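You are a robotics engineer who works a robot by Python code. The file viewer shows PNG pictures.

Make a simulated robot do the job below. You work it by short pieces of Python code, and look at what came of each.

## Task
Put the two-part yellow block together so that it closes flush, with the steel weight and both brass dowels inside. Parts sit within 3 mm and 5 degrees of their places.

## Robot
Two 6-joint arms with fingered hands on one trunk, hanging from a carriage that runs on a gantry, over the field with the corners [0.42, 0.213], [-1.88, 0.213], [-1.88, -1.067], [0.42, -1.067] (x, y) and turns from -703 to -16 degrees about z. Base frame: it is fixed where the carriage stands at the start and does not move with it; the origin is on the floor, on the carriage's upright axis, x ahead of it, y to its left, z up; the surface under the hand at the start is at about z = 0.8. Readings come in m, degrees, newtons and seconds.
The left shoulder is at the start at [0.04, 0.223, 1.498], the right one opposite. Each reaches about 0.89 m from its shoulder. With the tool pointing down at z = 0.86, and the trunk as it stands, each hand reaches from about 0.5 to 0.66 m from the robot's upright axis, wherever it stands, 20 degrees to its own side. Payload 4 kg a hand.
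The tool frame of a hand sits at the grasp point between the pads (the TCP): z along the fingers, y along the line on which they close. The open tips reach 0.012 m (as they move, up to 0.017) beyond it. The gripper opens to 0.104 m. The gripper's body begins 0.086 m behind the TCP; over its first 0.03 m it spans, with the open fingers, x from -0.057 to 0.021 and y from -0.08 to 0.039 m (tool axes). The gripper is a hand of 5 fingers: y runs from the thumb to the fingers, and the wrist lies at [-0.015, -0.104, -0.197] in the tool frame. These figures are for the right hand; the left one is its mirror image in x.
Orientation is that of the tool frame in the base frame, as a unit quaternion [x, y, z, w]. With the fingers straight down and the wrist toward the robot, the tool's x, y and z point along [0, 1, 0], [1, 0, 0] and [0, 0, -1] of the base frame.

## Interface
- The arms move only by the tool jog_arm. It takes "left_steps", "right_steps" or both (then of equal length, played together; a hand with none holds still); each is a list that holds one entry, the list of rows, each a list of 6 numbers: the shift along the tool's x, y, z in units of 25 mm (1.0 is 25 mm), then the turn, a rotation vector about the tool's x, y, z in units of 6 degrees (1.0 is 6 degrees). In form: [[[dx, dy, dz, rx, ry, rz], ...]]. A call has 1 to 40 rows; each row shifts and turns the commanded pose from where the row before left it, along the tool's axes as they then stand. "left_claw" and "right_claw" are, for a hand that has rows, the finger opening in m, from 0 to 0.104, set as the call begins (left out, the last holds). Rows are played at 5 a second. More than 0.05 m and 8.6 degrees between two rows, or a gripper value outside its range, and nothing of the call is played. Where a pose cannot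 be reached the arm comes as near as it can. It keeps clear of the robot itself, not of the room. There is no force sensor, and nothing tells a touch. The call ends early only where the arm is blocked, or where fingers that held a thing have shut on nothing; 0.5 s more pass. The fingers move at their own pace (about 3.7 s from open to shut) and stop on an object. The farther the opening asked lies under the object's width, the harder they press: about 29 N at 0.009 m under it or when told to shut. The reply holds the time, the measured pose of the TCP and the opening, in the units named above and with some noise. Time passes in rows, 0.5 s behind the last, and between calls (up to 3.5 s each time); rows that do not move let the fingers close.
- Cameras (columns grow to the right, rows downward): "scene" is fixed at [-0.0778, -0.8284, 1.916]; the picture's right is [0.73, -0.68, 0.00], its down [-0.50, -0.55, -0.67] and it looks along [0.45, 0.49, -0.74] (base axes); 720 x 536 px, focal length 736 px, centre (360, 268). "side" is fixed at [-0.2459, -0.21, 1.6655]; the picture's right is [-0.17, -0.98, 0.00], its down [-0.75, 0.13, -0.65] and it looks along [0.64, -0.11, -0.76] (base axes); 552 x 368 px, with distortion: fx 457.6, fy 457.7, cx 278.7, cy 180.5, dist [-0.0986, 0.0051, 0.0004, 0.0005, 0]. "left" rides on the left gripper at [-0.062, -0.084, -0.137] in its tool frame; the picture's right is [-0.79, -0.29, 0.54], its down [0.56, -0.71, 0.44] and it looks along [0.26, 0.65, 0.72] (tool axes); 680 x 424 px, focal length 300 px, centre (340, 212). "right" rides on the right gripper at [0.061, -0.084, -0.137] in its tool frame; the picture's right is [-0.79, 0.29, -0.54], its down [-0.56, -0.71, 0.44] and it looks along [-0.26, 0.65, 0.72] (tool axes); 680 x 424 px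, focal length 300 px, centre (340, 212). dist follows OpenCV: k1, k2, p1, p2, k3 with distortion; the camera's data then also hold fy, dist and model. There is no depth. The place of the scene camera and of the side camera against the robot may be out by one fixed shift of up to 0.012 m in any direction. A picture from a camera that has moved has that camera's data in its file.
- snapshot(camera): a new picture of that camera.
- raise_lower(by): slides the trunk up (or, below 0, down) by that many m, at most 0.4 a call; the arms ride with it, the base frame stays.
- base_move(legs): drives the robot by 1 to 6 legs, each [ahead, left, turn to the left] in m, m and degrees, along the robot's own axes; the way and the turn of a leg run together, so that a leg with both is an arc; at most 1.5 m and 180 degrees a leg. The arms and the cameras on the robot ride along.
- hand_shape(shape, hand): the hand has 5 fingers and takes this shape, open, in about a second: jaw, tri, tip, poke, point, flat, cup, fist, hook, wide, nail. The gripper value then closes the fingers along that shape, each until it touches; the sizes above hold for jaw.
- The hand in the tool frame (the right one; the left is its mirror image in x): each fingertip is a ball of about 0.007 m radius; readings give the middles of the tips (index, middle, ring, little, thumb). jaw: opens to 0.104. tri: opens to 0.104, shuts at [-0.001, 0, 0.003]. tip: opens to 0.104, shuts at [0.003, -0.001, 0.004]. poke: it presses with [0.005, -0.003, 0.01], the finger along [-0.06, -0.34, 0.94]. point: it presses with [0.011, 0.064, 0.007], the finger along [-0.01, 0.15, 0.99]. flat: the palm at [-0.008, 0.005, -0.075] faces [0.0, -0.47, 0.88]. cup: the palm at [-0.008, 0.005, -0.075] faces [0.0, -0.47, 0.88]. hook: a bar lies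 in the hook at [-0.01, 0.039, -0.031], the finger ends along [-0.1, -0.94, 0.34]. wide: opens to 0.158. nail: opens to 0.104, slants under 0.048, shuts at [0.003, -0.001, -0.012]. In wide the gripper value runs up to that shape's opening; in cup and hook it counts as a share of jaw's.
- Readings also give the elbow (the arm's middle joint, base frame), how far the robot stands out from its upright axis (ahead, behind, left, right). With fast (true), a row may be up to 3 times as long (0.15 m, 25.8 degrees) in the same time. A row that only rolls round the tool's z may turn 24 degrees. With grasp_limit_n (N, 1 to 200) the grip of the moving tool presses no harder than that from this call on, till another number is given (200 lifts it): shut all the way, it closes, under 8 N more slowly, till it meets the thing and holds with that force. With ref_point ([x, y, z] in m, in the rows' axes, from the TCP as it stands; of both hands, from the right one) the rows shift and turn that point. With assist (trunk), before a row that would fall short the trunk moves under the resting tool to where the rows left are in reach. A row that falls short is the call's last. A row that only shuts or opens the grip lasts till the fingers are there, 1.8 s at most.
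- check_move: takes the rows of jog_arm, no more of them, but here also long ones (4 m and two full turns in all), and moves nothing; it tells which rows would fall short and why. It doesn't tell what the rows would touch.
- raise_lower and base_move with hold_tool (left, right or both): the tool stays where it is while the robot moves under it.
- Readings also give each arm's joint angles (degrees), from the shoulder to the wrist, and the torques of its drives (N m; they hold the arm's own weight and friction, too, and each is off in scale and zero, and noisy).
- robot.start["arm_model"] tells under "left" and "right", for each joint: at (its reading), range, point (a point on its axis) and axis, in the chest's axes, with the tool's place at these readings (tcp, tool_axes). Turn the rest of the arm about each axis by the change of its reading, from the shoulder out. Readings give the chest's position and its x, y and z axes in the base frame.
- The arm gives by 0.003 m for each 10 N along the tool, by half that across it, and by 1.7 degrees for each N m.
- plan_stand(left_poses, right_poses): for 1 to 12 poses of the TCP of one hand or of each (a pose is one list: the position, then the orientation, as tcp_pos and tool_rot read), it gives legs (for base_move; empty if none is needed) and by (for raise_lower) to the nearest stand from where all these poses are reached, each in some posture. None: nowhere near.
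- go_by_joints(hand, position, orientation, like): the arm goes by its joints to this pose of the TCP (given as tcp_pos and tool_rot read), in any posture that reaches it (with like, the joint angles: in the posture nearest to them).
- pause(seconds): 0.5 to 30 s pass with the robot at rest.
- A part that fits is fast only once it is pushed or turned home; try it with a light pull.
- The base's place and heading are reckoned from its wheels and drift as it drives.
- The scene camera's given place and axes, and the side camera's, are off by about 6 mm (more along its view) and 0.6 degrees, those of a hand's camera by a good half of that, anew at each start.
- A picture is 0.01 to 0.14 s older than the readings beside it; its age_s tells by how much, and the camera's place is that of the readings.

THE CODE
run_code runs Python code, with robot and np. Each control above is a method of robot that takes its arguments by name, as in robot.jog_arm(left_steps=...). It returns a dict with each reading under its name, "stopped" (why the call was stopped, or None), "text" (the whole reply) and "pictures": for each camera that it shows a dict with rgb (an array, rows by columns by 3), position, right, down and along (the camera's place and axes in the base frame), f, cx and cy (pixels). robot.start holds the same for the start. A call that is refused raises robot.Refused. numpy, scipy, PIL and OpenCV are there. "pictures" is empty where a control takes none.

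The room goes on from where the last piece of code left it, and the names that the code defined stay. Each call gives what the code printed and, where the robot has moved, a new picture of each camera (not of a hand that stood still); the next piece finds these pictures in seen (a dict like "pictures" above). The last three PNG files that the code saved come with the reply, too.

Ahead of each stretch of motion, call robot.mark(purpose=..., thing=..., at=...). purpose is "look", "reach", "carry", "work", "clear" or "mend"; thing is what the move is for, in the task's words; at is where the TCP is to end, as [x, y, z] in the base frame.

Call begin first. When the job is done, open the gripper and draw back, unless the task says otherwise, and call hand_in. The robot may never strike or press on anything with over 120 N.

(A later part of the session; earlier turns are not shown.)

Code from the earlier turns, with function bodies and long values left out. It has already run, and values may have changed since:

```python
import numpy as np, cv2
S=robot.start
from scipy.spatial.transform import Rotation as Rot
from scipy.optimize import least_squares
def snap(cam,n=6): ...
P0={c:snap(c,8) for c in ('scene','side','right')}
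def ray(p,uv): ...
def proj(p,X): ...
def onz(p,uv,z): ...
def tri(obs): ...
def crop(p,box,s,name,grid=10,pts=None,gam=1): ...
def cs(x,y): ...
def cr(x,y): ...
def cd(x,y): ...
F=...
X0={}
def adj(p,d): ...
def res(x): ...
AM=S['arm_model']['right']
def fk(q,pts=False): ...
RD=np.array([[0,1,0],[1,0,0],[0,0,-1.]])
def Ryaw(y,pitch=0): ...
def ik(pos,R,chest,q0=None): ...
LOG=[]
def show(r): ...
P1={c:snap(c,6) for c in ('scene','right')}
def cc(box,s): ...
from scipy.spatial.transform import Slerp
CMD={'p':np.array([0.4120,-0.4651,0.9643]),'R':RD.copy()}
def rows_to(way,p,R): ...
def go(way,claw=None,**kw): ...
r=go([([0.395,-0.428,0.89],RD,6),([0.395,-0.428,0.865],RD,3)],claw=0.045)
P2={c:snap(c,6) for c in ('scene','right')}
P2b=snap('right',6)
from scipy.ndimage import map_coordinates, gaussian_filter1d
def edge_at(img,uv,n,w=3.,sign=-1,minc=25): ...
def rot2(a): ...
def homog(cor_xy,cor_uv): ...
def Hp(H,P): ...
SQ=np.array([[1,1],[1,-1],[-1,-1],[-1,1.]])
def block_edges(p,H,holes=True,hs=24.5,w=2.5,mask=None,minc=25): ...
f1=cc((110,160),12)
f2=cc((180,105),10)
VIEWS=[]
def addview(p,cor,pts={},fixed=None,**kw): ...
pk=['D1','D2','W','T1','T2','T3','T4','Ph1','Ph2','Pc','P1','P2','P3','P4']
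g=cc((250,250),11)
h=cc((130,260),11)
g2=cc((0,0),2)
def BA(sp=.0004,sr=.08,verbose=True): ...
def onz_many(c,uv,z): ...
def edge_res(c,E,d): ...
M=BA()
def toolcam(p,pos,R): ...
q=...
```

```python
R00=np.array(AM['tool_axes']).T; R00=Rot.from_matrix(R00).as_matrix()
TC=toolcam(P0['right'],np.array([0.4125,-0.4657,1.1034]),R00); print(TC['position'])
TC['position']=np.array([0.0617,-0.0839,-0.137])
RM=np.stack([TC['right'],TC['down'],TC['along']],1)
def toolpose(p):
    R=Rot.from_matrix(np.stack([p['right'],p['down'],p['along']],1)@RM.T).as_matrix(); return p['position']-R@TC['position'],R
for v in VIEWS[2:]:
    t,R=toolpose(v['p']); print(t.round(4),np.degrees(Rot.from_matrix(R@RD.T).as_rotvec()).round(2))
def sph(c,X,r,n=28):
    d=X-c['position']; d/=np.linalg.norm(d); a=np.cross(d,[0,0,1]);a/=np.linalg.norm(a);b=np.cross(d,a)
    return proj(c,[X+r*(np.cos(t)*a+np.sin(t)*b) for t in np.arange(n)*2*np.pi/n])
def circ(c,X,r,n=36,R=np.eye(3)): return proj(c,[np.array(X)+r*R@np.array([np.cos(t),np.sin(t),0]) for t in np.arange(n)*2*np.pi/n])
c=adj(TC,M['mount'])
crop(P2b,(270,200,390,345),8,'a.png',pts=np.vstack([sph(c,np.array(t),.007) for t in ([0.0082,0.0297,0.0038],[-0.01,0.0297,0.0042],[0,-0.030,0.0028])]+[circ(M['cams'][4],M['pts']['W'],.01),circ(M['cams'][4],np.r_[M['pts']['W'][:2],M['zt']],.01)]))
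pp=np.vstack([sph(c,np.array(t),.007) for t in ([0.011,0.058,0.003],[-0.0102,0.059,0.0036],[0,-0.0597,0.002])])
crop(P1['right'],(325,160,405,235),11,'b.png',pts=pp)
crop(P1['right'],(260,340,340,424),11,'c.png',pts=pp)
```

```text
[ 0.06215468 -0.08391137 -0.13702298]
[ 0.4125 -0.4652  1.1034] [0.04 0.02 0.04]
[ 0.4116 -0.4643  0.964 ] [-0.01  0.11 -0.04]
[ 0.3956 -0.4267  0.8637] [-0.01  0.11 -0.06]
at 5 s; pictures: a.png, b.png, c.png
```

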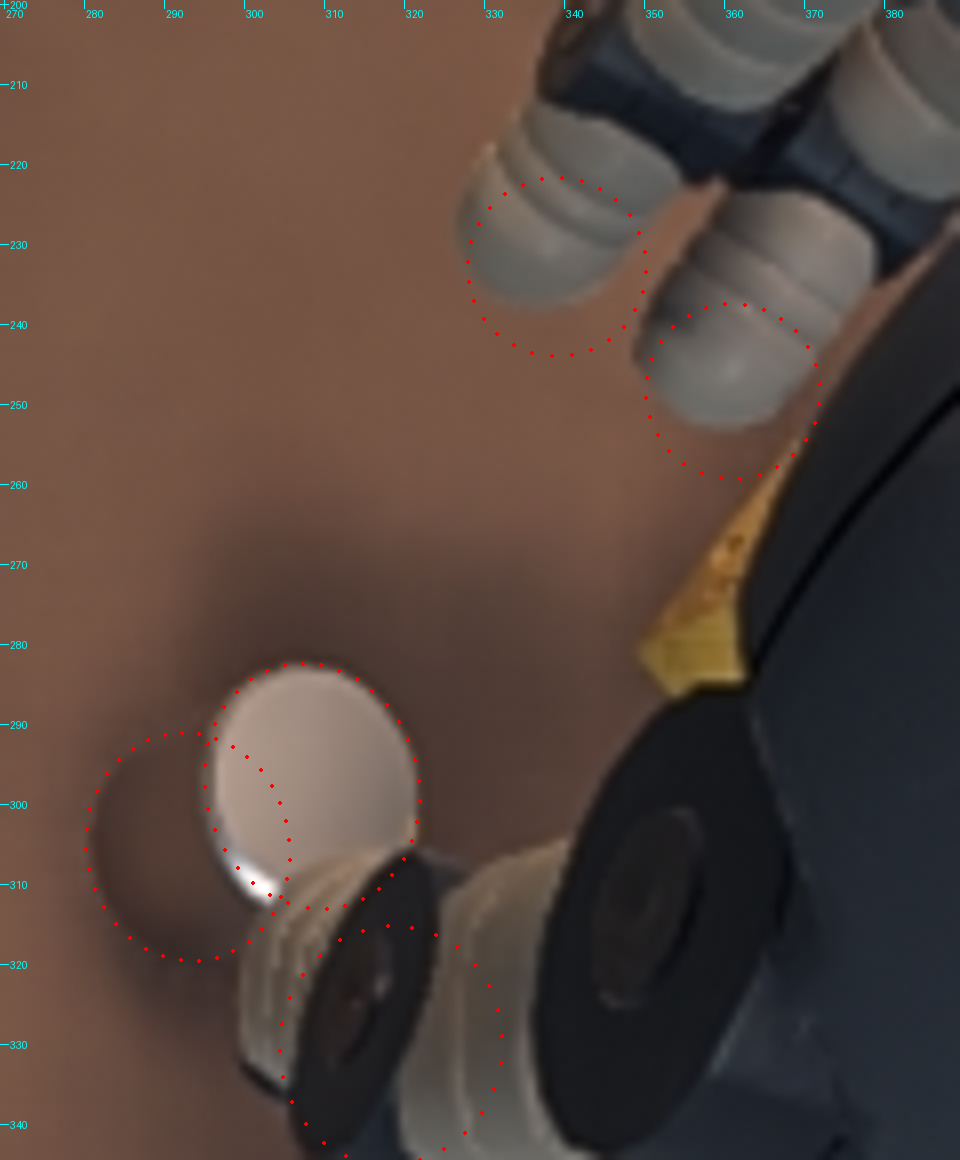

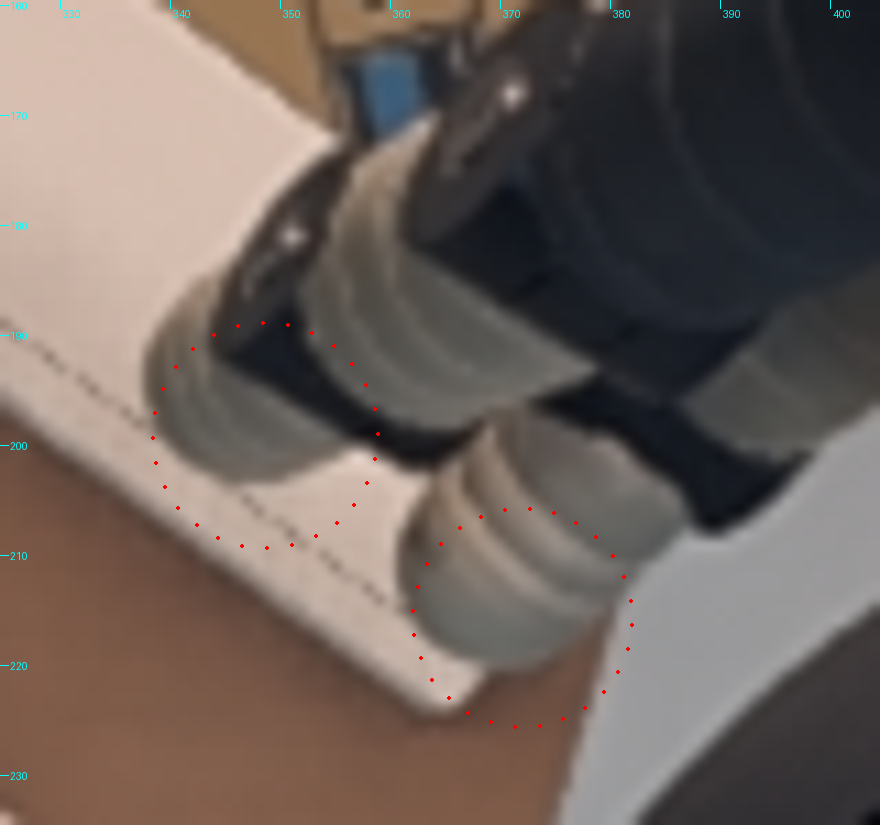

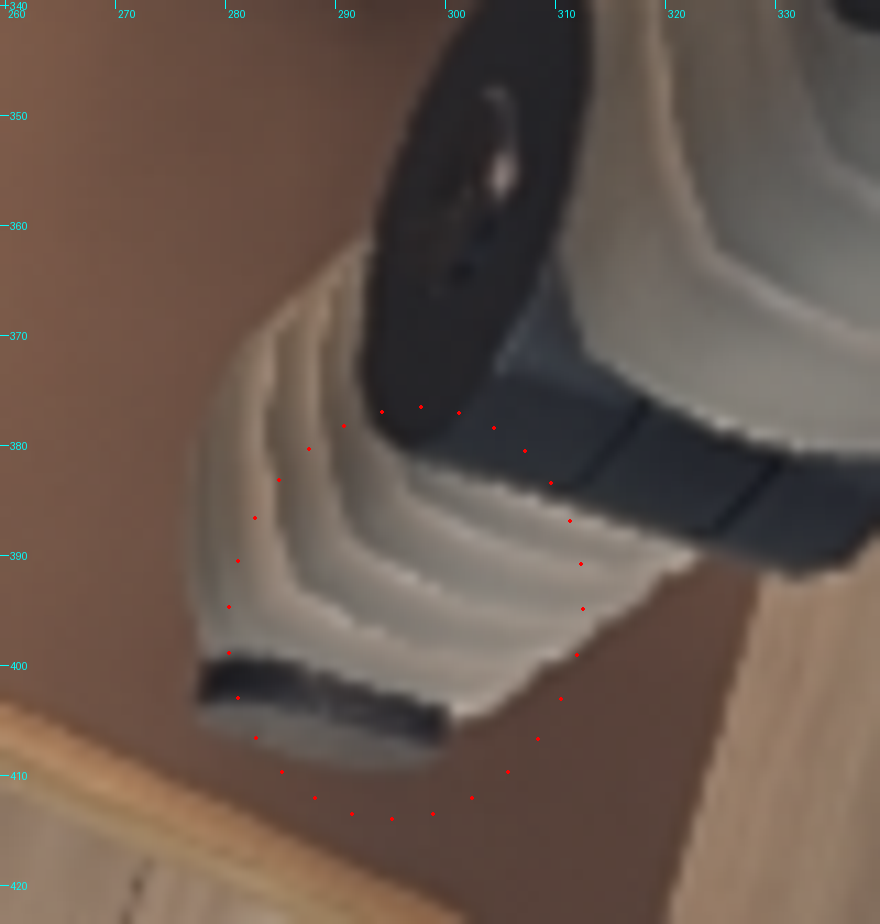

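```python
fa=cc((270,200),8);fb=cc((325,160),11);fc=cc((260,340),11)
TIPS=[([0.0082,0.0297,0.0038],[fa(*u) for u in[(457,228),(470,272),(500,298),(540,308),(580,298)]]),
([-0.01,0.0297,0.0042],[fa(*u) for u in[(634,350),(650,388),(685,420),(725,431),(765,420)]]),
([0.011,0.058,0.003],[fb(*u) for u in[(143,385),(160,440),(200,472),(250,483),(300,472)]]),
([-0.0102,0.059,0.0036],[fb(*u) for u in[(396,560),(412,618),(455,657),(510,670),(560,655)]]),
([0,-0.0597,0.002],[fc(370,770),fc(300,764)])]
def tip_res(m,rad=.0068):
    c=adj(TC,m); o=[]
    for X,us in TIPS:
        for u in us:
            a,d=ray(c,u); v=np.array(X)-a; o.append((np.linalg.norm(v-d*(v@d))-rad)/.0007)
    return np.array(o)
def BA(sp=.0003,sr=.06,verbose=True):
    names=sorted({k for v in VIEWS for k in v['pts'] if not k.endswith('b')})
    zg={'T':0,'P':1,'D':2,'W':3}
    hv=[i for i,v in enumerate(VIEWS) if v['fixed'] is None]
    def unpack(x):
        d=dict(mount=x[:6],fix=x[6:18].reshape(2,6),B=x[18:21],hs=x[21],rc=x[22],rh=x[23],h1=x[24:26],h2=x[26:28],bias=x[28],z=x[29:33],zt=x[33])
        d['pts']={k:np.r_[x[34+2*j:36+2*j],d['z'][zg[k[0]]]] for j,k in enumerate(names)}
        d['dv']=dict(zip(hv,x[34+2*len(names):].reshape(-1,6)))
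        for j in range(4): d['pts']['B%db'%(j+1)]=np.r_[d['B'][:2]+rot2(d['B'][2])@SQ[j]*d['hs']/1e3,d['zt']]
        for k in('T1','T2','T3','T4'): d['pts'][k+'b']=np.r_[d['pts'][k][:2],d['zt']]
        d['cams']=[adj(v['p'],d['fix'][v['fixed']]) if v['fixed'] is not None else adj(v['p'],d['mount']+d['dv'][i]) for i,v in enumerate(VIEWS)]
        return d
    def res(x):
        d=unpack(x); out=[]
        for v,c in zip(VIEWS,d['cams']):
            if v['E']: out.append(edge_res(c,v['E'],d)/.35)
            for k,uv in v['pts'].items(): out.append((proj(c,d['pts'][k])[0]-uv)/.35)
        out+=[d['mount'][:3]/.003,np.degrees(d['mount'][3:])/.35,tip_res(d['mount'])]
        for f in d['fix']: out+=[f[:3]/.009,np.degrees(f[3:])/.6]
        for f in d['dv'].values(): out+=[f[:3]/sp,np.degrees(f[3:])/sr]
        return np.concatenate(out)
    x0=np.r_[np.zeros(18),.467,-.333,48.2,24.5,10.3,3.3,14,14,-14,-14,0,.826,.811,.826,.826,.802,np.concatenate([X0[k][:2] for k in names]),np.zeros(6*len(hv))]
    s=least_squares(res,x0,x_scale='jac'); s=least_squares(res,s.x,x_scale='jac',loss='soft_l1',f_scale=2); d=unpack(s.x)
    sd=np.sqrt(np.diag(np.linalg.inv(s.jac.T@s.jac)))
    if verbose:
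        U=[1e3,1e3,1e3,57.3,57.3,57.3]
        print('cost',s.cost,len(s.fun),'mount',(d['mount']*U).round(2),'sd',(sd[:6]*U).round(2))
        for k in('B','hs','rc','rh','h1','h2','bias','z','zt'): print(k,np.round(d[k],4),end='; ')
        print('sd B',sd[18:21].round(4),sd[29].round(4))
        for k in names: print(k,d['pts'][k].round(4),end='; ')
        print()
        for i,f in d['dv'].items(): print(i,(f*U).round(2))
    return d
M=BA(); print((tip_res(M['mount'])*.7).round(2)); print(M['fix']*[1e3,1e3,1e3,57.3,57.3,57.3])
cS=M['cams'][0]
def tipsw(p,tips): t,R=toolpose(p); return [t+R@np.array(x) for x in tips]
op=[[0.011,0.058,0.003],[-0.0102,0.059,0.0036],[0,-0.0597,0.002]]
crop(P0['scene'],(385,305,515,375),9,'a.png',pts=np.vstack([sph(cS,X,.007,12) for X in tipsw(P0['right'],op+[[-0.031,0.059,0],[-0.055,0.055,-0.018]])]))
crop(P1['scene'],(380,385,430,445),14,'b.png',pts=np.vstack([sph(cS,X,.007,12) for X in tipsw(P1['right'],op)]))
crop(P2['scene'],(370,395,445,450),14,'c.png',pts=np.vstack([sph(cS,X,.007,12) for X in tipsw(P2b,[[0.0082,0.0297,0.0038],[-0.01,0.0297,0.0042],[0,-0.030,0.0028]])]))
```

```text
cost 54.29906651831315 834 mount [ 0.44  1.22  2.58 -0.2  -0.03 -0.02] sd [0.51 0.67 0.96 0.18 0.13 0.18]
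B [ 0.4676 -0.3365 47.8992]; hs 24.4272; rc 10.2493; rh 2.9847; h1 [14.0354 14.0803]; h2 [-14.0455 -14.0859]; bias 0.214; z [0.8204 0.8051 0.8197 0.8199]; zt 0.7958; sd B [0.0008 0.0005 0.2564] 0.0011
D1 [ 0.4046 -0.3733  0.8197]; D2 [ 0.5132 -0.5321  0.8197]; P1 [ 0.5128 -0.4096  0.8051]; P2 [ 0.5482 -0.4095  0.8051]; P3 [ 0.5474 -0.5066  0.8051]; P4 [ 0.512  -0.5064  0.8051]; Pc [ 0.5297 -0.4877  0.8051]; Ph1 [ 0.5305 -0.4256  0.8051]; Ph2 [ 0.5301 -0.4576  0.8051]; T1 [ 0.4366 -0.4692  0.8204]; T2 [ 0.4831 -0.4845  0.8204]; T3 [ 0.467  -0.5315  0.8204]; T4 [ 0.4205 -0.5157  0.8204]; W [ 0.3946 -0.4329  0.8199]; 
2 [-0.04  0.1  -0.06 -0.07 -0.01  0.01]
3 [ 0.14 -0.02  0.28  0.03  0.04 -0.02]
4 [-0.1  -0.1  -0.21  0.03 -0.04  0.01]
[-0.18  0.02 -0.04 -0.12 -0.22  0.12 -0.33 -0.44 -0.27 -0.19 -0.33 -0.03 -0.06 -0.06  0.06  0.33  0.37  0.28  0.23  0.08  0.25  0.35]
[[  1.4929162   11.67945928 -16.2772634    0.12629879   0.3889587    0.21207271]
 [  9.04753684   8.07055021   5.10371369  -0.35430397  -0.261388     0.57752805]]
at 5 s; pictures: a.png, b.png, c.png
```

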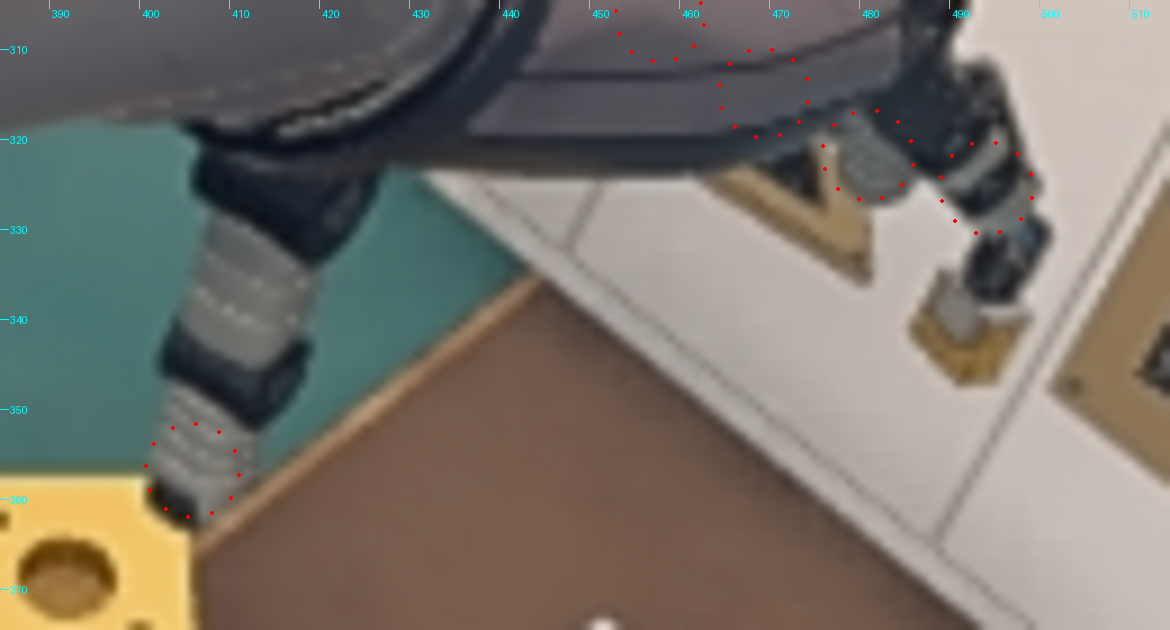

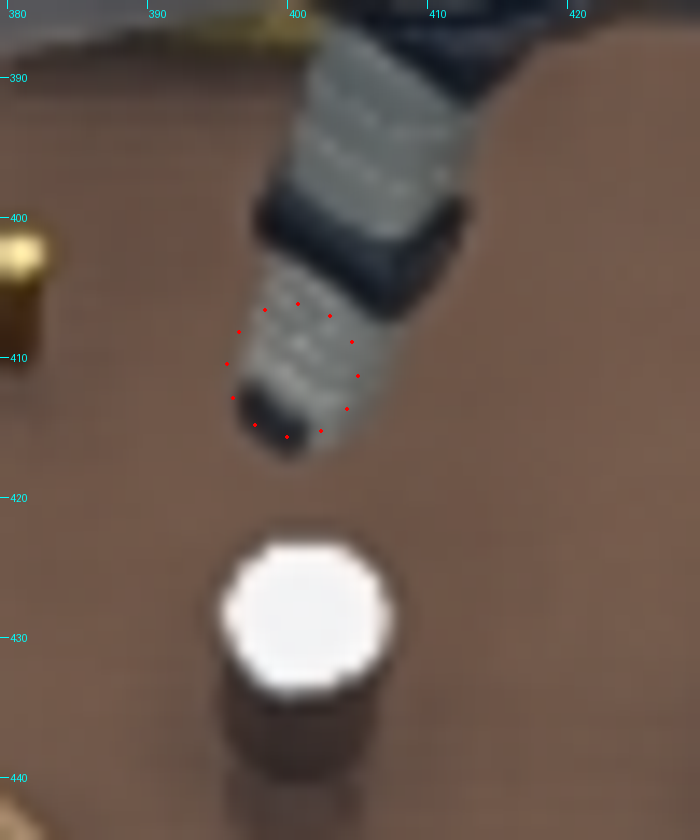

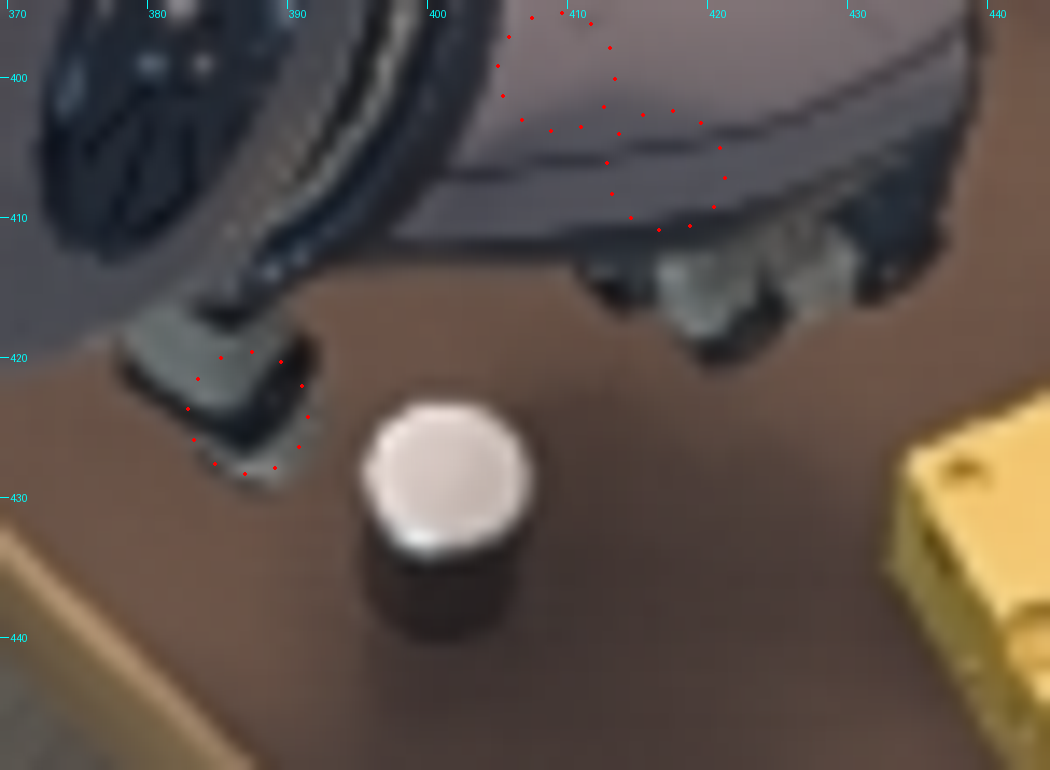

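```python
import inspect
def tip_res(m):
    c=adj(TC,m); o=[]
    for X,us in TIPS:
        rad=.008 if X[1]<-.02 else .0068
        for u in us:
            a,d=ray(c,u); v=np.array(X)-a; o.append((np.linalg.norm(v-d*(v@d))-rad)/(.0015 if X[1]<-.02 else .0007))
    return np.array(o)
STIP=[(tipsw(P0['right'],[[-0.0313,0.059,0]])[0],cc((385,305),9)(873,165)),(tipsw(P0['right'],op)[2],cc((385,305),9)(197,476)),(tipsw(P1['right'],op)[2],cc((380,385),14)(308,380)),(tipsw(P2b,[[0,-0.030,0.0028]])[0],cc((370,395),14)(255,418))]
def BA(sp=.0003,sr=.06,verbose=True):
    names=sorted({k for v in VIEWS for k in v['pts'] if not k.endswith('b')})
    zg={'T':0,'P':1,'D':2,'W':3}
    hv=[i for i,v in enumerate(VIEWS) if v['fixed'] is None]
    def unpack(x):
        d=dict(mount=x[:6],fix=x[6:18].reshape(2,6),B=x[18:21],hs=x[21],rc=x[22],rh=x[23],h1=x[24:26],h2=x[26:28],bias=x[28],z=x[29:33],zt=x[33])
        d['pts']={k:np.r_[x[34+2*j:36+2*j],d['z'][zg[k[0]]]] for j,k in enumerate(names)}
        d['dv']=dict(zip(hv,x[34+2*len(names):].reshape(-1,6)))
        for j in range(4): d['pts']['B%db'%(j+1)]=np.r_[d['B'][:2]+rot2(d['B'][2])@SQ[j]*d['hs']/1e3,d['zt']]
        for k in('T1','T2','T3','T4'): d['pts'][k+'b']=np.r_[d['pts'][k][:2],d['zt']]
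        d['cams']=[adj(v['p'],d['fix'][v['fixed']]) if v['fixed'] is not None else adj(v['p'],d['mount']+d['dv'][i]) for i,v in enumerate(VIEWS)]
        return d
    def res(x):
        d=unpack(x); out=[]
        for v,c in zip(VIEWS,d['cams']):
            if v['E']: out.append(edge_res(c,v['E'],d)/.35)
            for k,uv in v['pts'].items(): out.append((proj(c,d['pts'][k])[0]-uv)/.35)
        out+=[d['mount'][:3]/.003,np.degrees(d['mount'][3:])/.35,tip_res(d['mount'])]
        for X,uv in STIP: out.append((proj(d['cams'][0],X)[0]-uv)/.6)
        for f in d['fix']: out+=[f[:3]/.009,np.degrees(f[3:])/.6]
        for f in d['dv'].values(): out+=[f[:3]/sp,np.degrees(f[3:])/sr]
        return np.concatenate(out)
    x0=np.r_[np.zeros(18),.467,-.333,48.2,24.5,10.3,3.3,14,14,-14,-14,0,.826,.811,.826,.826,.802,np.concatenate([X0[k][:2] for k in names]),np.zeros(6*len(hv))]
    s=least_squares(res,x0,x_scale='jac'); s=least_squares(res,s.x,x_scale='jac',loss='soft_l1',f_scale=2); d=unpack(s.x)
    sd=np.sqrt(np.diag(np.linalg.inv(s.jac.T@s.jac)))
    if verbose:
        U=[1e3,1e3,1e3,57.3,57.3,57.3]
        print('cost',s.cost,len(s.fun),'mount',(d['mount']*U).round(2),'sd',(sd[:6]*U).round(2))
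        for k in('B','hs','rc','rh','h1','h2','bias','z','zt'): print(k,np.round(d[k],4),end='; ')
        print('sd B',sd[18:21].round(4),sd[29].round(4))
        for k in names: print(k,d['pts'][k].round(4),end='; ')
        print()
        for i,f in d['dv'].items(): print(i,(f*U).round(2))
    return d
M=BA()
W=M['pts']['W']; zt=M['zt']
off=toolpose(P2b)[0]-CMD['p']; print(off)
# tips' centres 6.5 mm under the top of the weight
tg=np.array([W[0],W[1]+0.001,W[2]-0.0065+0.0035]); print(tg)
assert np.linalg.norm(tg-[.394,-.431,.818])<.004
robot.mark(purpose='reach',thing='steel weight',at=list(map(float,tg)))
r=go([(tg-off+[0,0,.015],RD,3),(tg-off,RD,4)],claw=0.036)
P3={c:snap(c,6) for c in ('scene','right')}; print(toolpose(P3['right'])[0])
c=adj(P3['right'],M['mount'])
crop(P3['right'],(280,205,400,345),8,'a.png',pts=np.vstack([circ(c,W,.01),circ(c,np.r_[W[:2],zt],.01)]))
crop(P3['scene'],(360,400,440,460),12,'b.png')
```

```text
cost 53.96331559199089 842 mount [ 0.42  1.16  0.49 -0.19 -0.04 -0.03] sd [0.5  0.61 1.07 0.16 0.13 0.16]
B [ 0.4664 -0.3358 47.9203]; hs 24.4272; rc 10.2474; rh 2.9834; h1 [14.0343 14.0794]; h2 [-14.0452 -14.0846]; bias 0.2128; z [0.822  0.8066 0.8212 0.8215]; zt 0.7974; sd B [0.0009 0.0005 0.2311] 0.001
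D1 [ 0.4033 -0.3727  0.8212]; D2 [ 0.512  -0.5315  0.8212]; P1 [ 0.5116 -0.409   0.8066]; P2 [ 0.5469 -0.4088  0.8066]; P3 [ 0.5462 -0.506   0.8066]; P4 [ 0.5108 -0.5057  0.8066]; Pc [ 0.5285 -0.4871  0.8066]; Ph1 [ 0.5293 -0.4249  0.8066]; Ph2 [ 0.5289 -0.457   0.8066]; T1 [ 0.4353 -0.4685  0.822 ]; T2 [ 0.4819 -0.4839  0.822 ]; T3 [ 0.4658 -0.5308  0.822 ]; T4 [ 0.4193 -0.5151  0.822 ]; W [ 0.3934 -0.4322  0.8215]; 
2 [-0.04  0.09 -0.06 -0.06 -0.01  0.01]
3 [ 0.14 -0.04  0.29  0.03  0.05 -0.02]
4 [-0.09 -0.12 -0.2   0.04 -0.04  0.01]
[ 0.00056273  0.00127761 -0.00125087]
[ 0.393384   -0.43123688  0.81848624]
t 6.9 stopped None pos [0.3943, -0.4329, 0.8175] rot [0.707, 0.708, 0.001, 0.001] open 0.0345 chest [0.0006, -0.0006, 1.3585]
 tips [[0.0072, 0.0255, 0.003], [-0.0092, 0.0254, 0.0042], [-0.0255, -0.0055, -0.0548], [-0.042, -0.01, -0.0619], [-0.0002, -0.0266, 0.0028]]
 q [-18.4, 32.6, 0.0, 103.2, 25.1, -46.2, 9.7] tau [4.19, 9.22, 0.57, 5.36, -1.47, 0.86, -0.07]
 cmd [ 0.3928 -0.4325  0.8197] err mm [ 1.5 -0.4 -2.2] deg [ 0.   -0.16  0.08]
[ 0.39106857 -0.43149036  0.81739923]
at 7 s; pictures: scene, right, side, a.png, b.png
```

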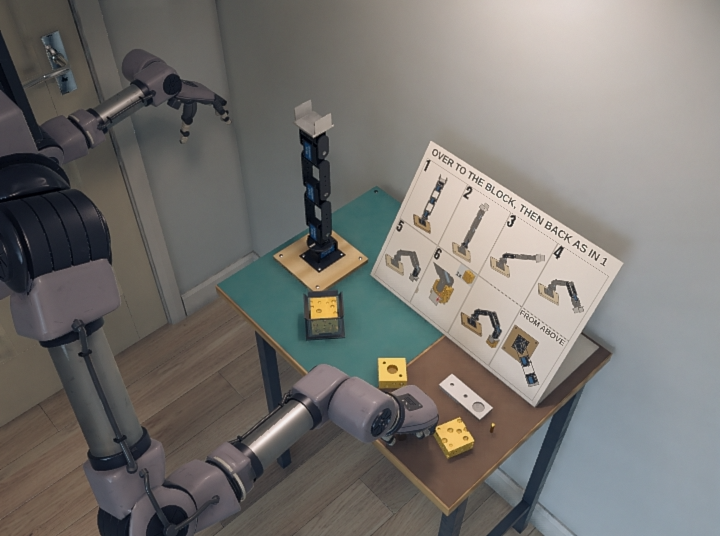

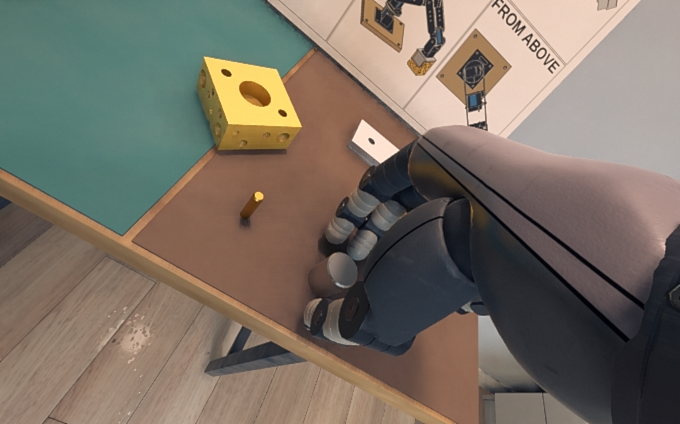

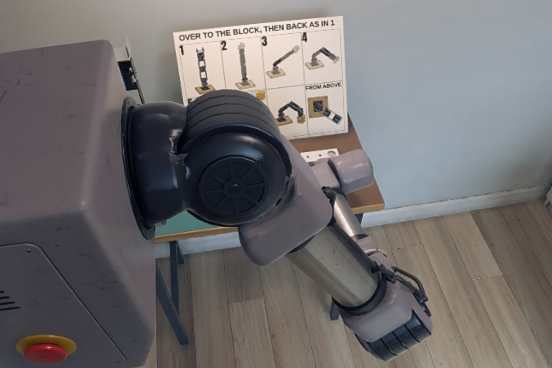

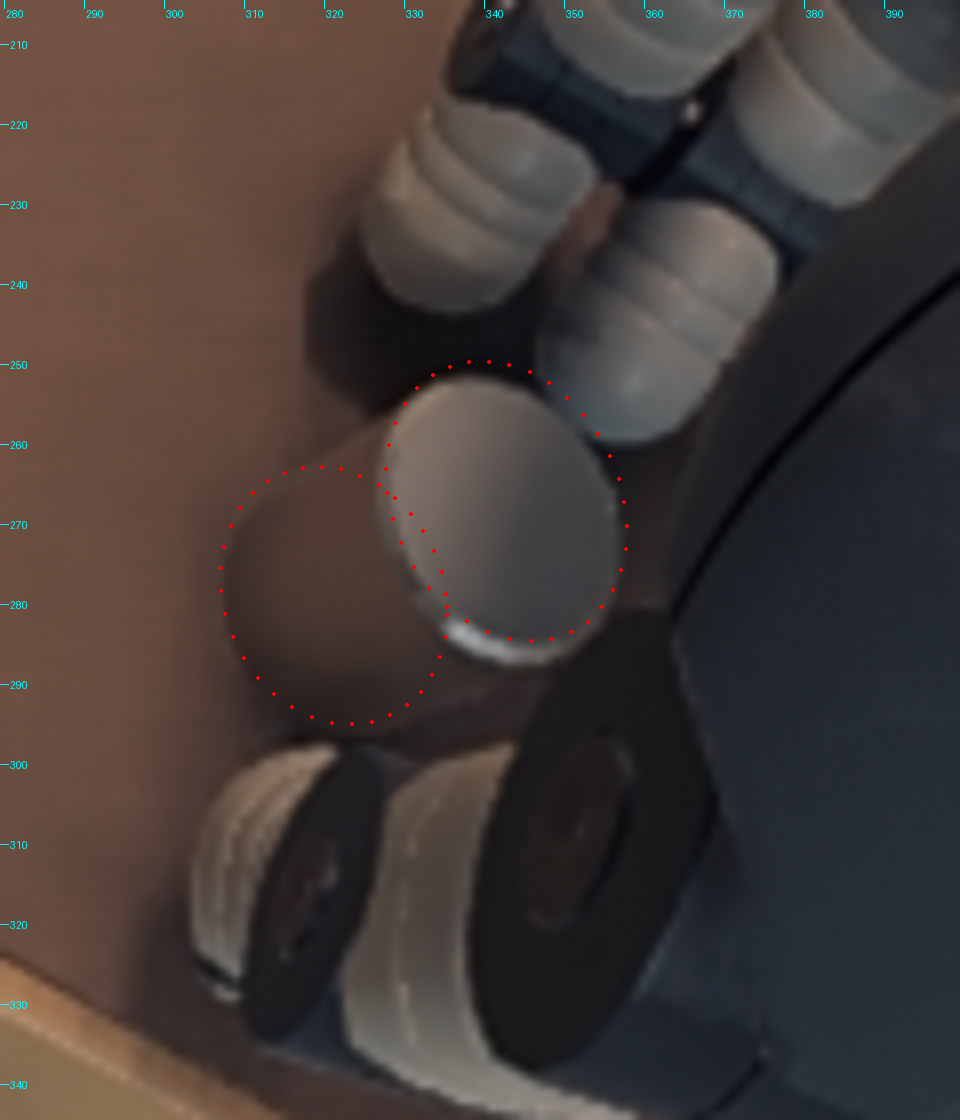

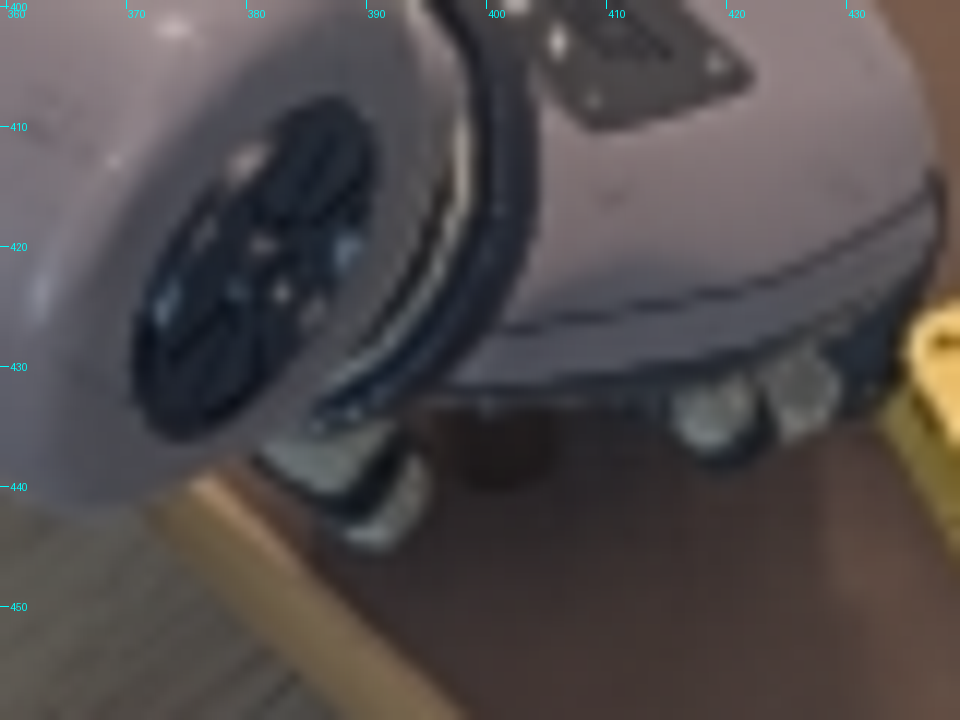

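```python
import time
# sign plane features as landmarks
BO=np.array([0.604,-0.553,0.802]); BU=np.array([0,1.,0]); BV=np.array([0.146,0,0.262]); BV/=np.linalg.norm(BV); BN=np.cross(BU,BV)
gu,gv=np.meshgrid(np.arange(430),np.arange(300))
BG=BO+gu.reshape(-1,1)*1e-3*BU+gv.reshape(-1,1)*1e-3*BV
HANDM=np.ones((424,680),np.uint8); cv2.fillPoly(HANDM,[np.array([(680,160),(540,140),(460,115),(420,122),(345,165),(315,215),(300,300),(265,370),(265,424),(680,424)])],0)
def rectb(p,c,hand=True):
    uv=proj(c,BG).reshape(300,430,2).astype(np.float32); g=cv2.cvtColor(p['rgb'],cv2.COLOR_RGB2GRAY).astype(np.float32)
    im=cv2.remap(g,uv[...,0],uv[...,1],cv2.INTER_CUBIC)
    m=cv2.remap(HANDM if hand else np.ones(g.shape,np.uint8),uv[...,0],uv[...,1],cv2.INTER_NEAREST)*(((BG-c['position'])@c['along']).reshape(300,430)>.02)
    im=cv2.GaussianBlur(im,(0,0),1.2); im=im/(cv2.GaussianBlur(im,(0,0),12)+1)
    return im,cv2.erode(m.astype(np.uint8),np.ones((35,35),np.uint8))
REF,REFM=rectb(P0['right'],M['cams'][2])
R1_,R1M=rectb(P1['right'],M['cams'][3]); REF,REFM=R1_,R1M
mm=REFM.copy(); mm[:22]=0;mm[-22:]=0;mm[:,:22]=0;mm[:,-22:]=0
BF=cv2.goodFeaturesToTrack(REF,45,.03,16,mask=mm,blockSize=13)[:,0].astype(int); print(len(BF))
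def match_board(p,c,hand=True):
    im,m=rectb(p,c,hand); ids=[];uvs=[]
    for j,(u,v) in enumerate(BF):
        if not m[v,u]: continue
        s=cv2.matchTemplate(im[v-20:v+21,u-20:u+21],REF[v-13:v+14,u-13:u+14],cv2.TM_CCOEFF_NORMED)
        y,x=np.unravel_index(s.argmax(),s.shape)
        if s[y,x]<.85 or not(0<x<14 and 0<y<14): continue
        n=s[y-1:y+2,x-1:x+2]; gr=np.array([n[1,2]-n[1,0],n[2,1]-n[0,1]])/2; xy=(n[2,2]+n[0,0]-n[0,2]-n[2,0])/4
        dd=-np.linalg.solve([[n[1,2]+n[1,0]-2*n[1,1],xy],[xy,n[2,1]+n[0,1]-2*n[1,1]]],gr)
        ids.append(j); uvs.append(proj(c,BO+(u+x-7+dd[0])*1e-3*BU+(v+y-7+dd[1])*1e-3*BV)[0])
    return np.array(ids,int),np.array(uvs).reshape(-1,2)
def bcorners(d,z=None): return np.array([np.r_[d['B'][:2]+rot2(d['B'][2])@s*.0245,d['z'][0] if z is None else z] for s in SQ])
def refit_edges(p,c,d,**kw):
    E=block_edges(p,homog(SQ*24.5,proj(c,bcorners(d))),w=4,**kw)
    s=least_squares(lambda x:np.r_[edge_res(adj(c,x),E,d)/.35,x[:3]/.003,x[3:]/.003],np.zeros(6),x_scale=1e-3,loss='soft_l1')
    return block_edges(p,homog(SQ*24.5,proj(adj(c,s.x),bcorners(d))),w=1.8,**kw)
c=adj(P3['right'],M['mount'])
VIEWS.append(dict(p=P3['right'],E=refit_edges(P3['right'],c,M),pts={'W':cc((280,205),8)(504,510)},fixed=None))
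for v,c in zip(VIEWS,M['cams']+[c]):
    if v['fixed'] is None: v['bd']=match_board(v['p'],c)
    elif v['fixed']==0: v['bd']=match_board(P3['scene'],c,False)
    else: v['bd']=(np.zeros(0,int),np.zeros((0,2)))
    print(len(v['E']),len(v['bd'][0]))
for v,rr in zip(VIEWS[2:],(S,LOG[1],LOG[2],LOG[3])): v['rd']=rr
def BA(sp=.0008,sr=.12,verbose=True):
    names=sorted({k for v in VIEWS for k in v['pts'] if not k.endswith('b')})
    zg={'T':0,'P':1,'D':2,'W':3}
    hv=[i for i,v in enumerate(VIEWS) if v['fixed'] is None]; nb=3+2*len(BF)
    def unpack(x):
        d=dict(mount=x[:6],fix=x[6:18].reshape(2,6),B=x[18:21],hs=x[21],rc=x[22],rh=x[23],h1=x[24:26],h2=x[26:28],bias=x[28],z=x[29:33],zt=x[33])
        d['pts']={k:np.r_[x[34+2*j:36+2*j],d['z'][zg[k[0]]]] for j,k in enumerate(names)}
        d['dv']=dict(zip(hv,x[34+2*len(names):-nb].reshape(-1,6)))
        pl=x[-nb:][:3]; q=x[-nb:][3:].reshape(-1,2); d['BP']=BO+q[:,:1]*BU+q[:,1:]*BV+(pl[0]+q@pl[1:])[:,None]*BN
        for j in range(4): d['pts']['B%db'%(j+1)]=np.r_[d['B'][:2]+rot2(d['B'][2])@SQ[j]*d['hs']/1e3,d['zt']]
        for k in('T1','T2','T3','T4'): d['pts'][k+'b']=np.r_[d['pts'][k][:2],d['zt']]
        d['cams']=[adj(v['p'],d['fix'][v['fixed']]) if v['fixed'] is not None else adj(v['p'],d['mount']+d['dv'][i]) for i,v in enumerate(VIEWS)]
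        return d
    def res(x):
        d=unpack(x); out=[]
        for v,c in zip(VIEWS,d['cams']):
            if v['E']: out.append(edge_res(c,v['E'],d)/.3)
            if v['pts']: out.append(((proj(c,[d['pts'][k] for k in v['pts']])-np.array(list(v['pts'].values())))/.35).ravel())
            if len(v['bd'][0]): out.append(((proj(c,d['BP'][v['bd'][0]])-v['bd'][1])/.25).ravel())
        out+=[d['mount'][:3]/.003,np.degrees(d['mount'][3:])/.35,tip_res(d['mount'])]
        for X,uv in STIP: out.append((proj(d['cams'][0],X)[0]-uv)/.7)
        for f in d['fix']: out+=[f[:3]/.009,np.degrees(f[3:])/.6]
        for i,f in d['dv'].items():
            out+=[f[:3]/sp,np.degrees(f[3:])/sr]
            t,R=toolpose(adj(VIEWS[i]['p'],f)); rr=VIEWS[i]['rd']
            out+=[(t-rr['right_tcp_pos'])/sp,np.degrees(Rot.from_matrix(R@Rot.from_quat(rr['right_tool_rot']).as_matrix().T).as_rotvec())/sr]
        return np.concatenate(out)
    x0=np.r_[np.zeros(18),.467,-.333,48.2,24.5,10.3,3.3,14,14,-14,-14,0,.826,.811,.826,.826,.802,np.concatenate([X0[k][:2] for k in names]),np.zeros(6*len(hv)),0,0,0,BF.ravel()*1e-3]
    s=least_squares(res,x0,x_scale='jac',max_nfev=6); s=least_squares(res,s.x,x_scale='jac',loss='soft_l1',f_scale=2,max_nfev=6); d=unpack(s.x)
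    sd=np.sqrt(np.diag(np.linalg.inv(s.jac.T@s.jac)))
    if verbose:
        U=[1e3,1e3,1e3,57.3,57.3,57.3]
        print('cost',s.cost,len(s.fun),'mount',(d['mount']*U).round(2),'sd',(sd[:6]*U).round(2))
        for k in('B','hs','rc','rh','h1','h2','bias','z','zt'): print(k,np.round(d[k],4),end='; ')
        print('sd B',sd[18:21].round(4),sd[29].round(4))
        for k in names: print(k,d['pts'][k].round(4),end='; ')
        print()
        for i,f in d['dv'].items():
            t,R=toolpose(adj(VIEWS[i]['p'],f)); v=VIEWS[i]
            print(i,(f*U).round(2),'tcp',t.round(4),np.degrees(Rot.from_matrix(R@RD.T).as_rotvec()).round(2),'board rms',np.std(proj(d['cams'][i],d['BP'][v['bd'][0]])-v['bd'][1]).round(2),'-cmd',((t-v['rd']['cmd'][0])*1e3).round(1) if 'cmd' in v['rd'] else '')
    return d
t0=time.time(); M=BA(); print(time.time()-t0)
```

```text
35
107 35
120 0
137 30
144 35
144 15
144 6
cost 88.97431225444367 1260 mount [ 0.45  0.66 -0.14 -0.31 -0.05  0.03] sd [0.47 0.56 0.96 0.15 0.12 0.16]
B [ 0.4666 -0.3358 47.8749]; hs 24.4312; rc 10.2696; rh 3.0323; h1 [14.0227 14.0831]; h2 [-14.0462 -14.0713]; bias 0.2228; z [0.8227 0.8077 0.8221 0.8222]; zt 0.7981; sd B [0.0009 0.0005 0.2299] 0.0009
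D1 [ 0.4035 -0.3727  0.8221]; D2 [ 0.512  -0.5314  0.8221]; P1 [ 0.5117 -0.409   0.8077]; P2 [ 0.547  -0.4088  0.8077]; P3 [ 0.5462 -0.506   0.8077]; P4 [ 0.5108 -0.5057  0.8077]; Pc [ 0.5285 -0.487   0.8077]; Ph1 [ 0.5292 -0.4249  0.8077]; Ph2 [ 0.5289 -0.457   0.8077]; T1 [ 0.4355 -0.4685  0.8227]; T2 [ 0.4821 -0.4839  0.8227]; T3 [ 0.4659 -0.5308  0.8227]; T4 [ 0.4194 -0.515   0.8227]; W [ 0.3935 -0.4322  0.8222]; 
2 [ 0.    0.09 -0.3   0.05  0.09 -0.02] tcp [ 0.4124 -0.4654  1.1038] [-0.02 -0.06  0.04] board rms 0.05 -cmd 
3 [ 0.57  0.12  0.5   0.15  0.06 -0.01] tcp [ 0.4124 -0.4648  0.9642] [-0.01 -0.04  0.03] board rms 0.04 -cmd 
4 [ 0.41 -0.08 -0.    0.16 -0.04 -0.02] tcp [ 0.3961 -0.4267  0.8641] [0.05 0.02 0.05] board rms 0.04 -cmd [ 1.1  1.3 -0.9]
5 [ 0.81 -0.66  0.85  0.15  0.01  0.04] tcp [ 0.3927 -0.4318  0.8177] [ 0.01 -0.04  0.06] board rms 0.03 -cmd [-0.1  0.7 -2.1]
5.930982351303101
at 7 s; pictures: none, as the robot has not moved
```

```python
MOUNT=M['mount']+np.r_[0,0,0,np.mean([f[3:] for f in M['dv'].values()],0)]*0
TCc=adj(TC,M['mount']); RMc=np.stack([TCc['right'],TCc['down'],TCc['along']],1)
def tool_of(c):
    R=Rot.from_matrix(np.stack([c['right'],c['down'],c['along']],1)@RMc.T).as_matrix(); return c['position']-R@TCc['position'],R
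def cam_of(p,t,R):
    q=dict(p); q['position']=t+R@TCc['position']; q['right'],q['down'],q['along']=(R@RMc).T; return q
def locate(p,rr,useblock=True,pts={},freeB=False,**kw):
    t0=(toolpose(p)[0]+np.array(rr['right_tcp_pos']))/2; R0=Rot.from_rotvec(np.radians([0.01,-0.03,0.045])).as_matrix()@rr['cmd'][1]
    c=cam_of(p,t0,R0)
    E=refit_edges(p,c,M,**kw) if useblock else []; bd=match_board(p,c)
    def mk(x): return cam_of(p,t0+x[:3],Rot.from_rotvec(x[3:6]).as_matrix()@R0)
    def res(x):
        c=mk(x); o=[x[:3]/.0007,np.degrees(x[3:6])/.08,x[6:8]/(.005 if freeB else 1e-6),x[8:]/(5 if freeB else 1e-3)]
        if E: o.append(edge_res(c,E,dict(M,B=M['B']+x[6:]))/.3)
        if len(bd[0]): o.append(((proj(c,M['BP'][bd[0]])-bd[1])/.2).ravel())
        for k,uv in pts.items(): o.append((proj(c,M['pts'][k])[0]-uv)/.35)
        return np.concatenate(o)
    s=least_squares(res,np.zeros(9),x_scale='jac'); s=least_squares(res,s.x,x_scale='jac',loss='cauchy'); c=mk(s.x); t,R=tool_of(c)
    c['E']=E;c['bd']=bd;c['t']=t;c['R']=R;c['B']=M['B']+s.x[6:];c['rd']=rr;c['raw']=p
    print('located',t.round(4),'vs readings',(s.x[:3]*1e3).round(1),'rot',np.degrees(s.x[3:6]).round(2),'-cmd',((t-rr['cmd'][0])*1e3).round(1),'nE',len(E),'nbd',len(bd[0]),'rms',np.sqrt(np.mean(s.fun**2)).round(2),'dB',(s.x[6:]*[1e3,1e3,1]).round(2))
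    return c
robot.mark(purpose='reach',thing='steel weight',at=[0.3930,-0.4318,0.818])
r=go([(CMD['p'],None,3)],claw=0.0,grasp_limit_n=10)
p=snap('right'); c4=locate(p,r); W=M['pts']['W']; zt=M['zt']
crop(p,(290,220,390,330),10,'a.png',pts=np.vstack([circ(c4,W,.01),circ(c4,np.r_[W[:2],zt],.01)]),gam=.7)
```

```text
t 9.2 stopped None pos [0.3943, -0.4331, 0.8179] rot [0.707, 0.708, 0.001, 0.001] open 0.0115 chest [0.0006, -0.0007, 1.3585]
 tips [[0.0077, 0.0146, 0.0037], [-0.0101, 0.0126, 0.0046], [-0.0266, -0.0069, -0.0647], [-0.0421, -0.009, -0.069], [0.0002, -0.0139, 0.0032]]
 q [-18.4, 32.6, 0.0, 103.2, 25.1, -46.2, 9.8] tau [3.73, 9.09, 0.53, 5.1, -1.33, 0.76, -0.07]
 cmd [ 0.3928 -0.4325  0.8197] err mm [ 1.5 -0.6 -1.8] deg [ 0.   -0.16  0.08]
located [ 0.3927 -0.432   0.8181] vs readings [0.1 0.4 0.3] rot [-0.03 -0.02  0.03] -cmd [-0.1  0.6 -1.6] nE 144 nbd 6 rms 0.29 dB [ 0.  0. -0.]
at 9 s; pictures: scene, right, side, a.png
```

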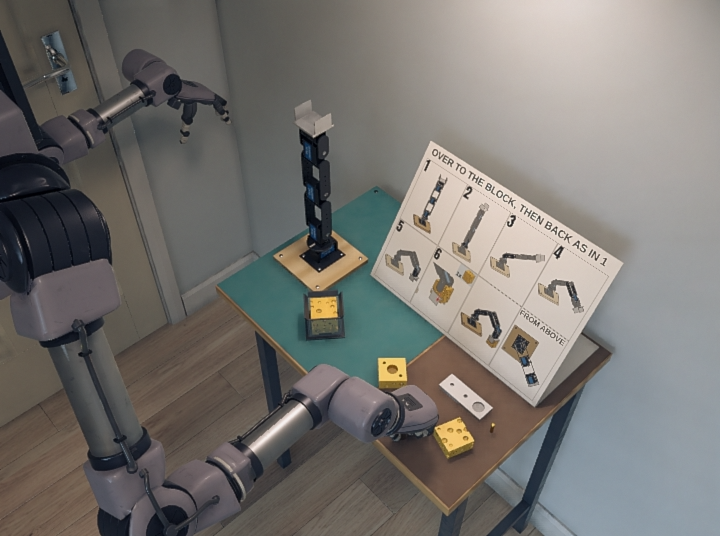

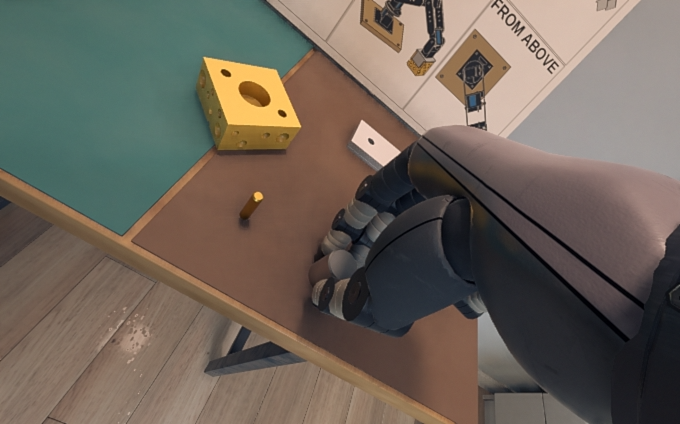

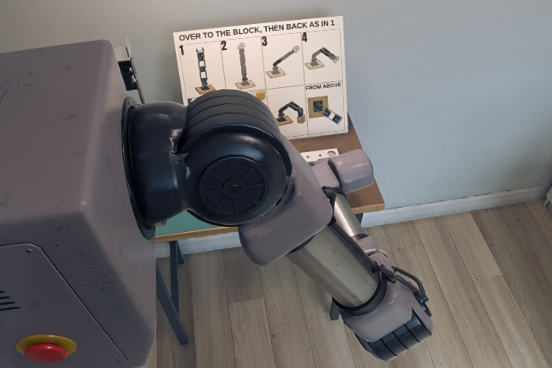

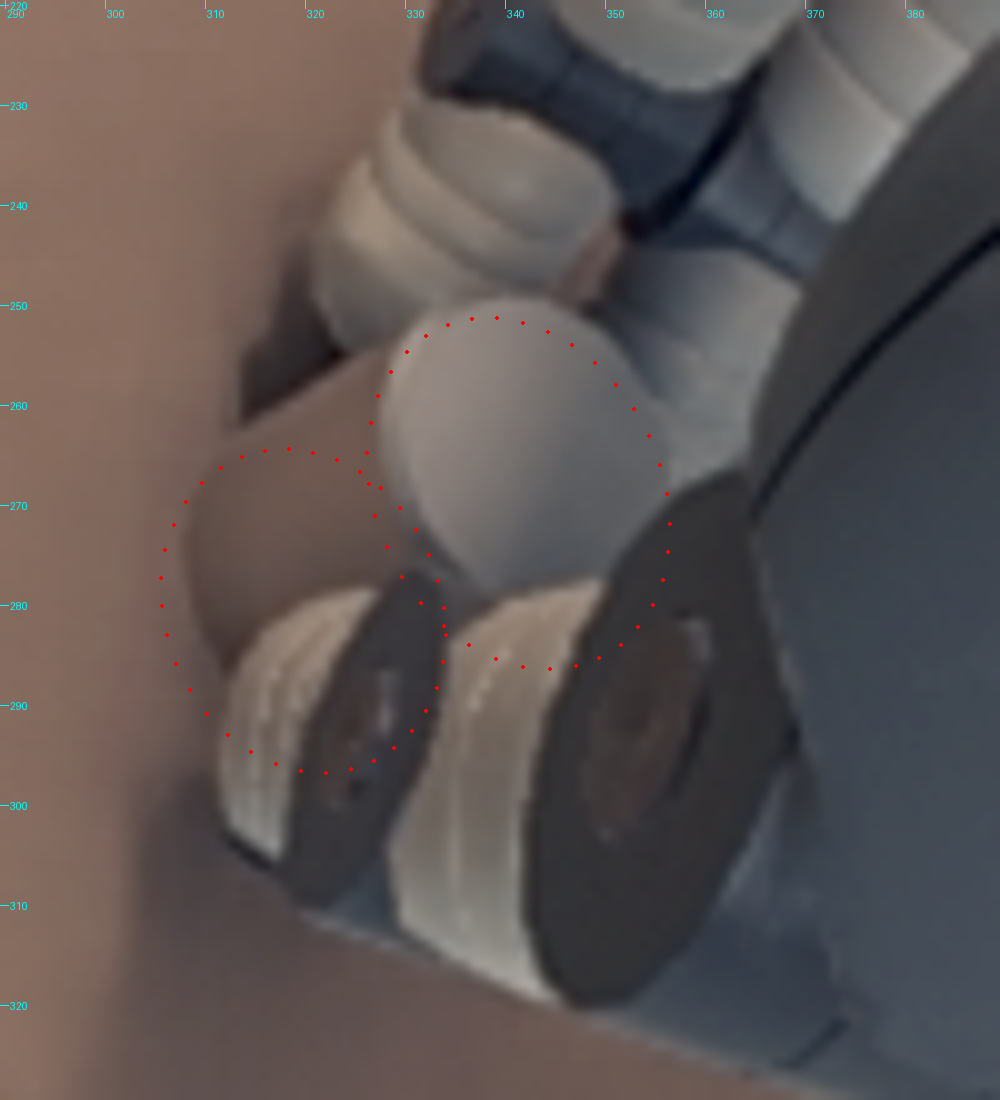

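```python
uv=proj(c4,W)[0]+[1.3,-2.2]; Wn=onz(c4,uv,W[2]); print(Wn-W)
wb=c4['R'].T@(np.r_[Wn[:2],zt]-c4['t']); print('weight bottom in tool',wb)
zB=M['z'][0]; Bc=np.r_[M['B'][:2],zB]
off=c4['t']-CMD['p']
tg=Bc+[0,0,.006]-RD@wb; print(tg)
robot.mark(purpose='carry',thing='steel weight',at=list(map(float,tg-[0,0,.013])))
p0=CMD['p'].copy(); p1=tg-off
r=go([(p0+[0,0,.008],RD,2),(p0+[0.002,0.002,.03],RD,2),(p0+[0.012,0.012,.044],RD,1),(np.r_[p1[:2]-[.008,.01],p0[2]+.046],RD,4),(p1+[0,0,.007],RD,2),(p1,RD,2),(p1,RD,1)])
p=snap('right'); c5=locate(p,r)
def cylpts(c,b,r,h,ax=np.array([0,0,-1.])):
    return np.vstack([circ(c,c['t']+c['R']@(b+ax*k),r) for k in(0,h)])
crop(p,(255,215,385,345),8,'a.png',pts=np.vstack([cylpts(c5,wb,.01,.024),[e[1] for e in c5['E']]]),gam=.8)
crop(p,(255,215,385,345),8,'b.png',gam=.8)
```

```text
[ 0.00167985 -0.00030936  0.        ]
weight bottom in tool [-0.00050599  0.0024892   0.02007281]
[ 0.464135   -0.33528709  0.84877727]
t 12.2 stopped None pos [0.4653, -0.3354, 0.8492] rot [0.706, 0.708, 0.001, 0.001] open 0.0107 chest [0.0005, -0.0006, 1.3585]
 tips [[0.0077, 0.0146, 0.0037], [-0.0101, 0.0126, 0.0046], [-0.0269, -0.0037, -0.0665], [-0.0434, -0.0065, -0.0709], [-0.0004, -0.0131, 0.0037]]
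 q [-3.7, 12.5, 0.0, 103.9, 10.7, -62.9, 3.3] tau [7.35, 4.46, 0.73, 6.25, -1.45, 0.94, -0.04]
 cmd [ 0.4642 -0.3358  0.8504] err mm [ 1.1  0.4 -1.2] deg [ 0.   -0.16  0.16]
located [ 0.466  -0.3344  0.8487] vs readings [1.1 0.7 0. ] rot [-0.04 -0.05 -0.02] -cmd [ 1.8  1.4 -1.6] nE 70 nbd 20 rms 0.47 dB [ 0. -0. -0.]
at 12 s; pictures: scene, right, side, a.png, b.png
```

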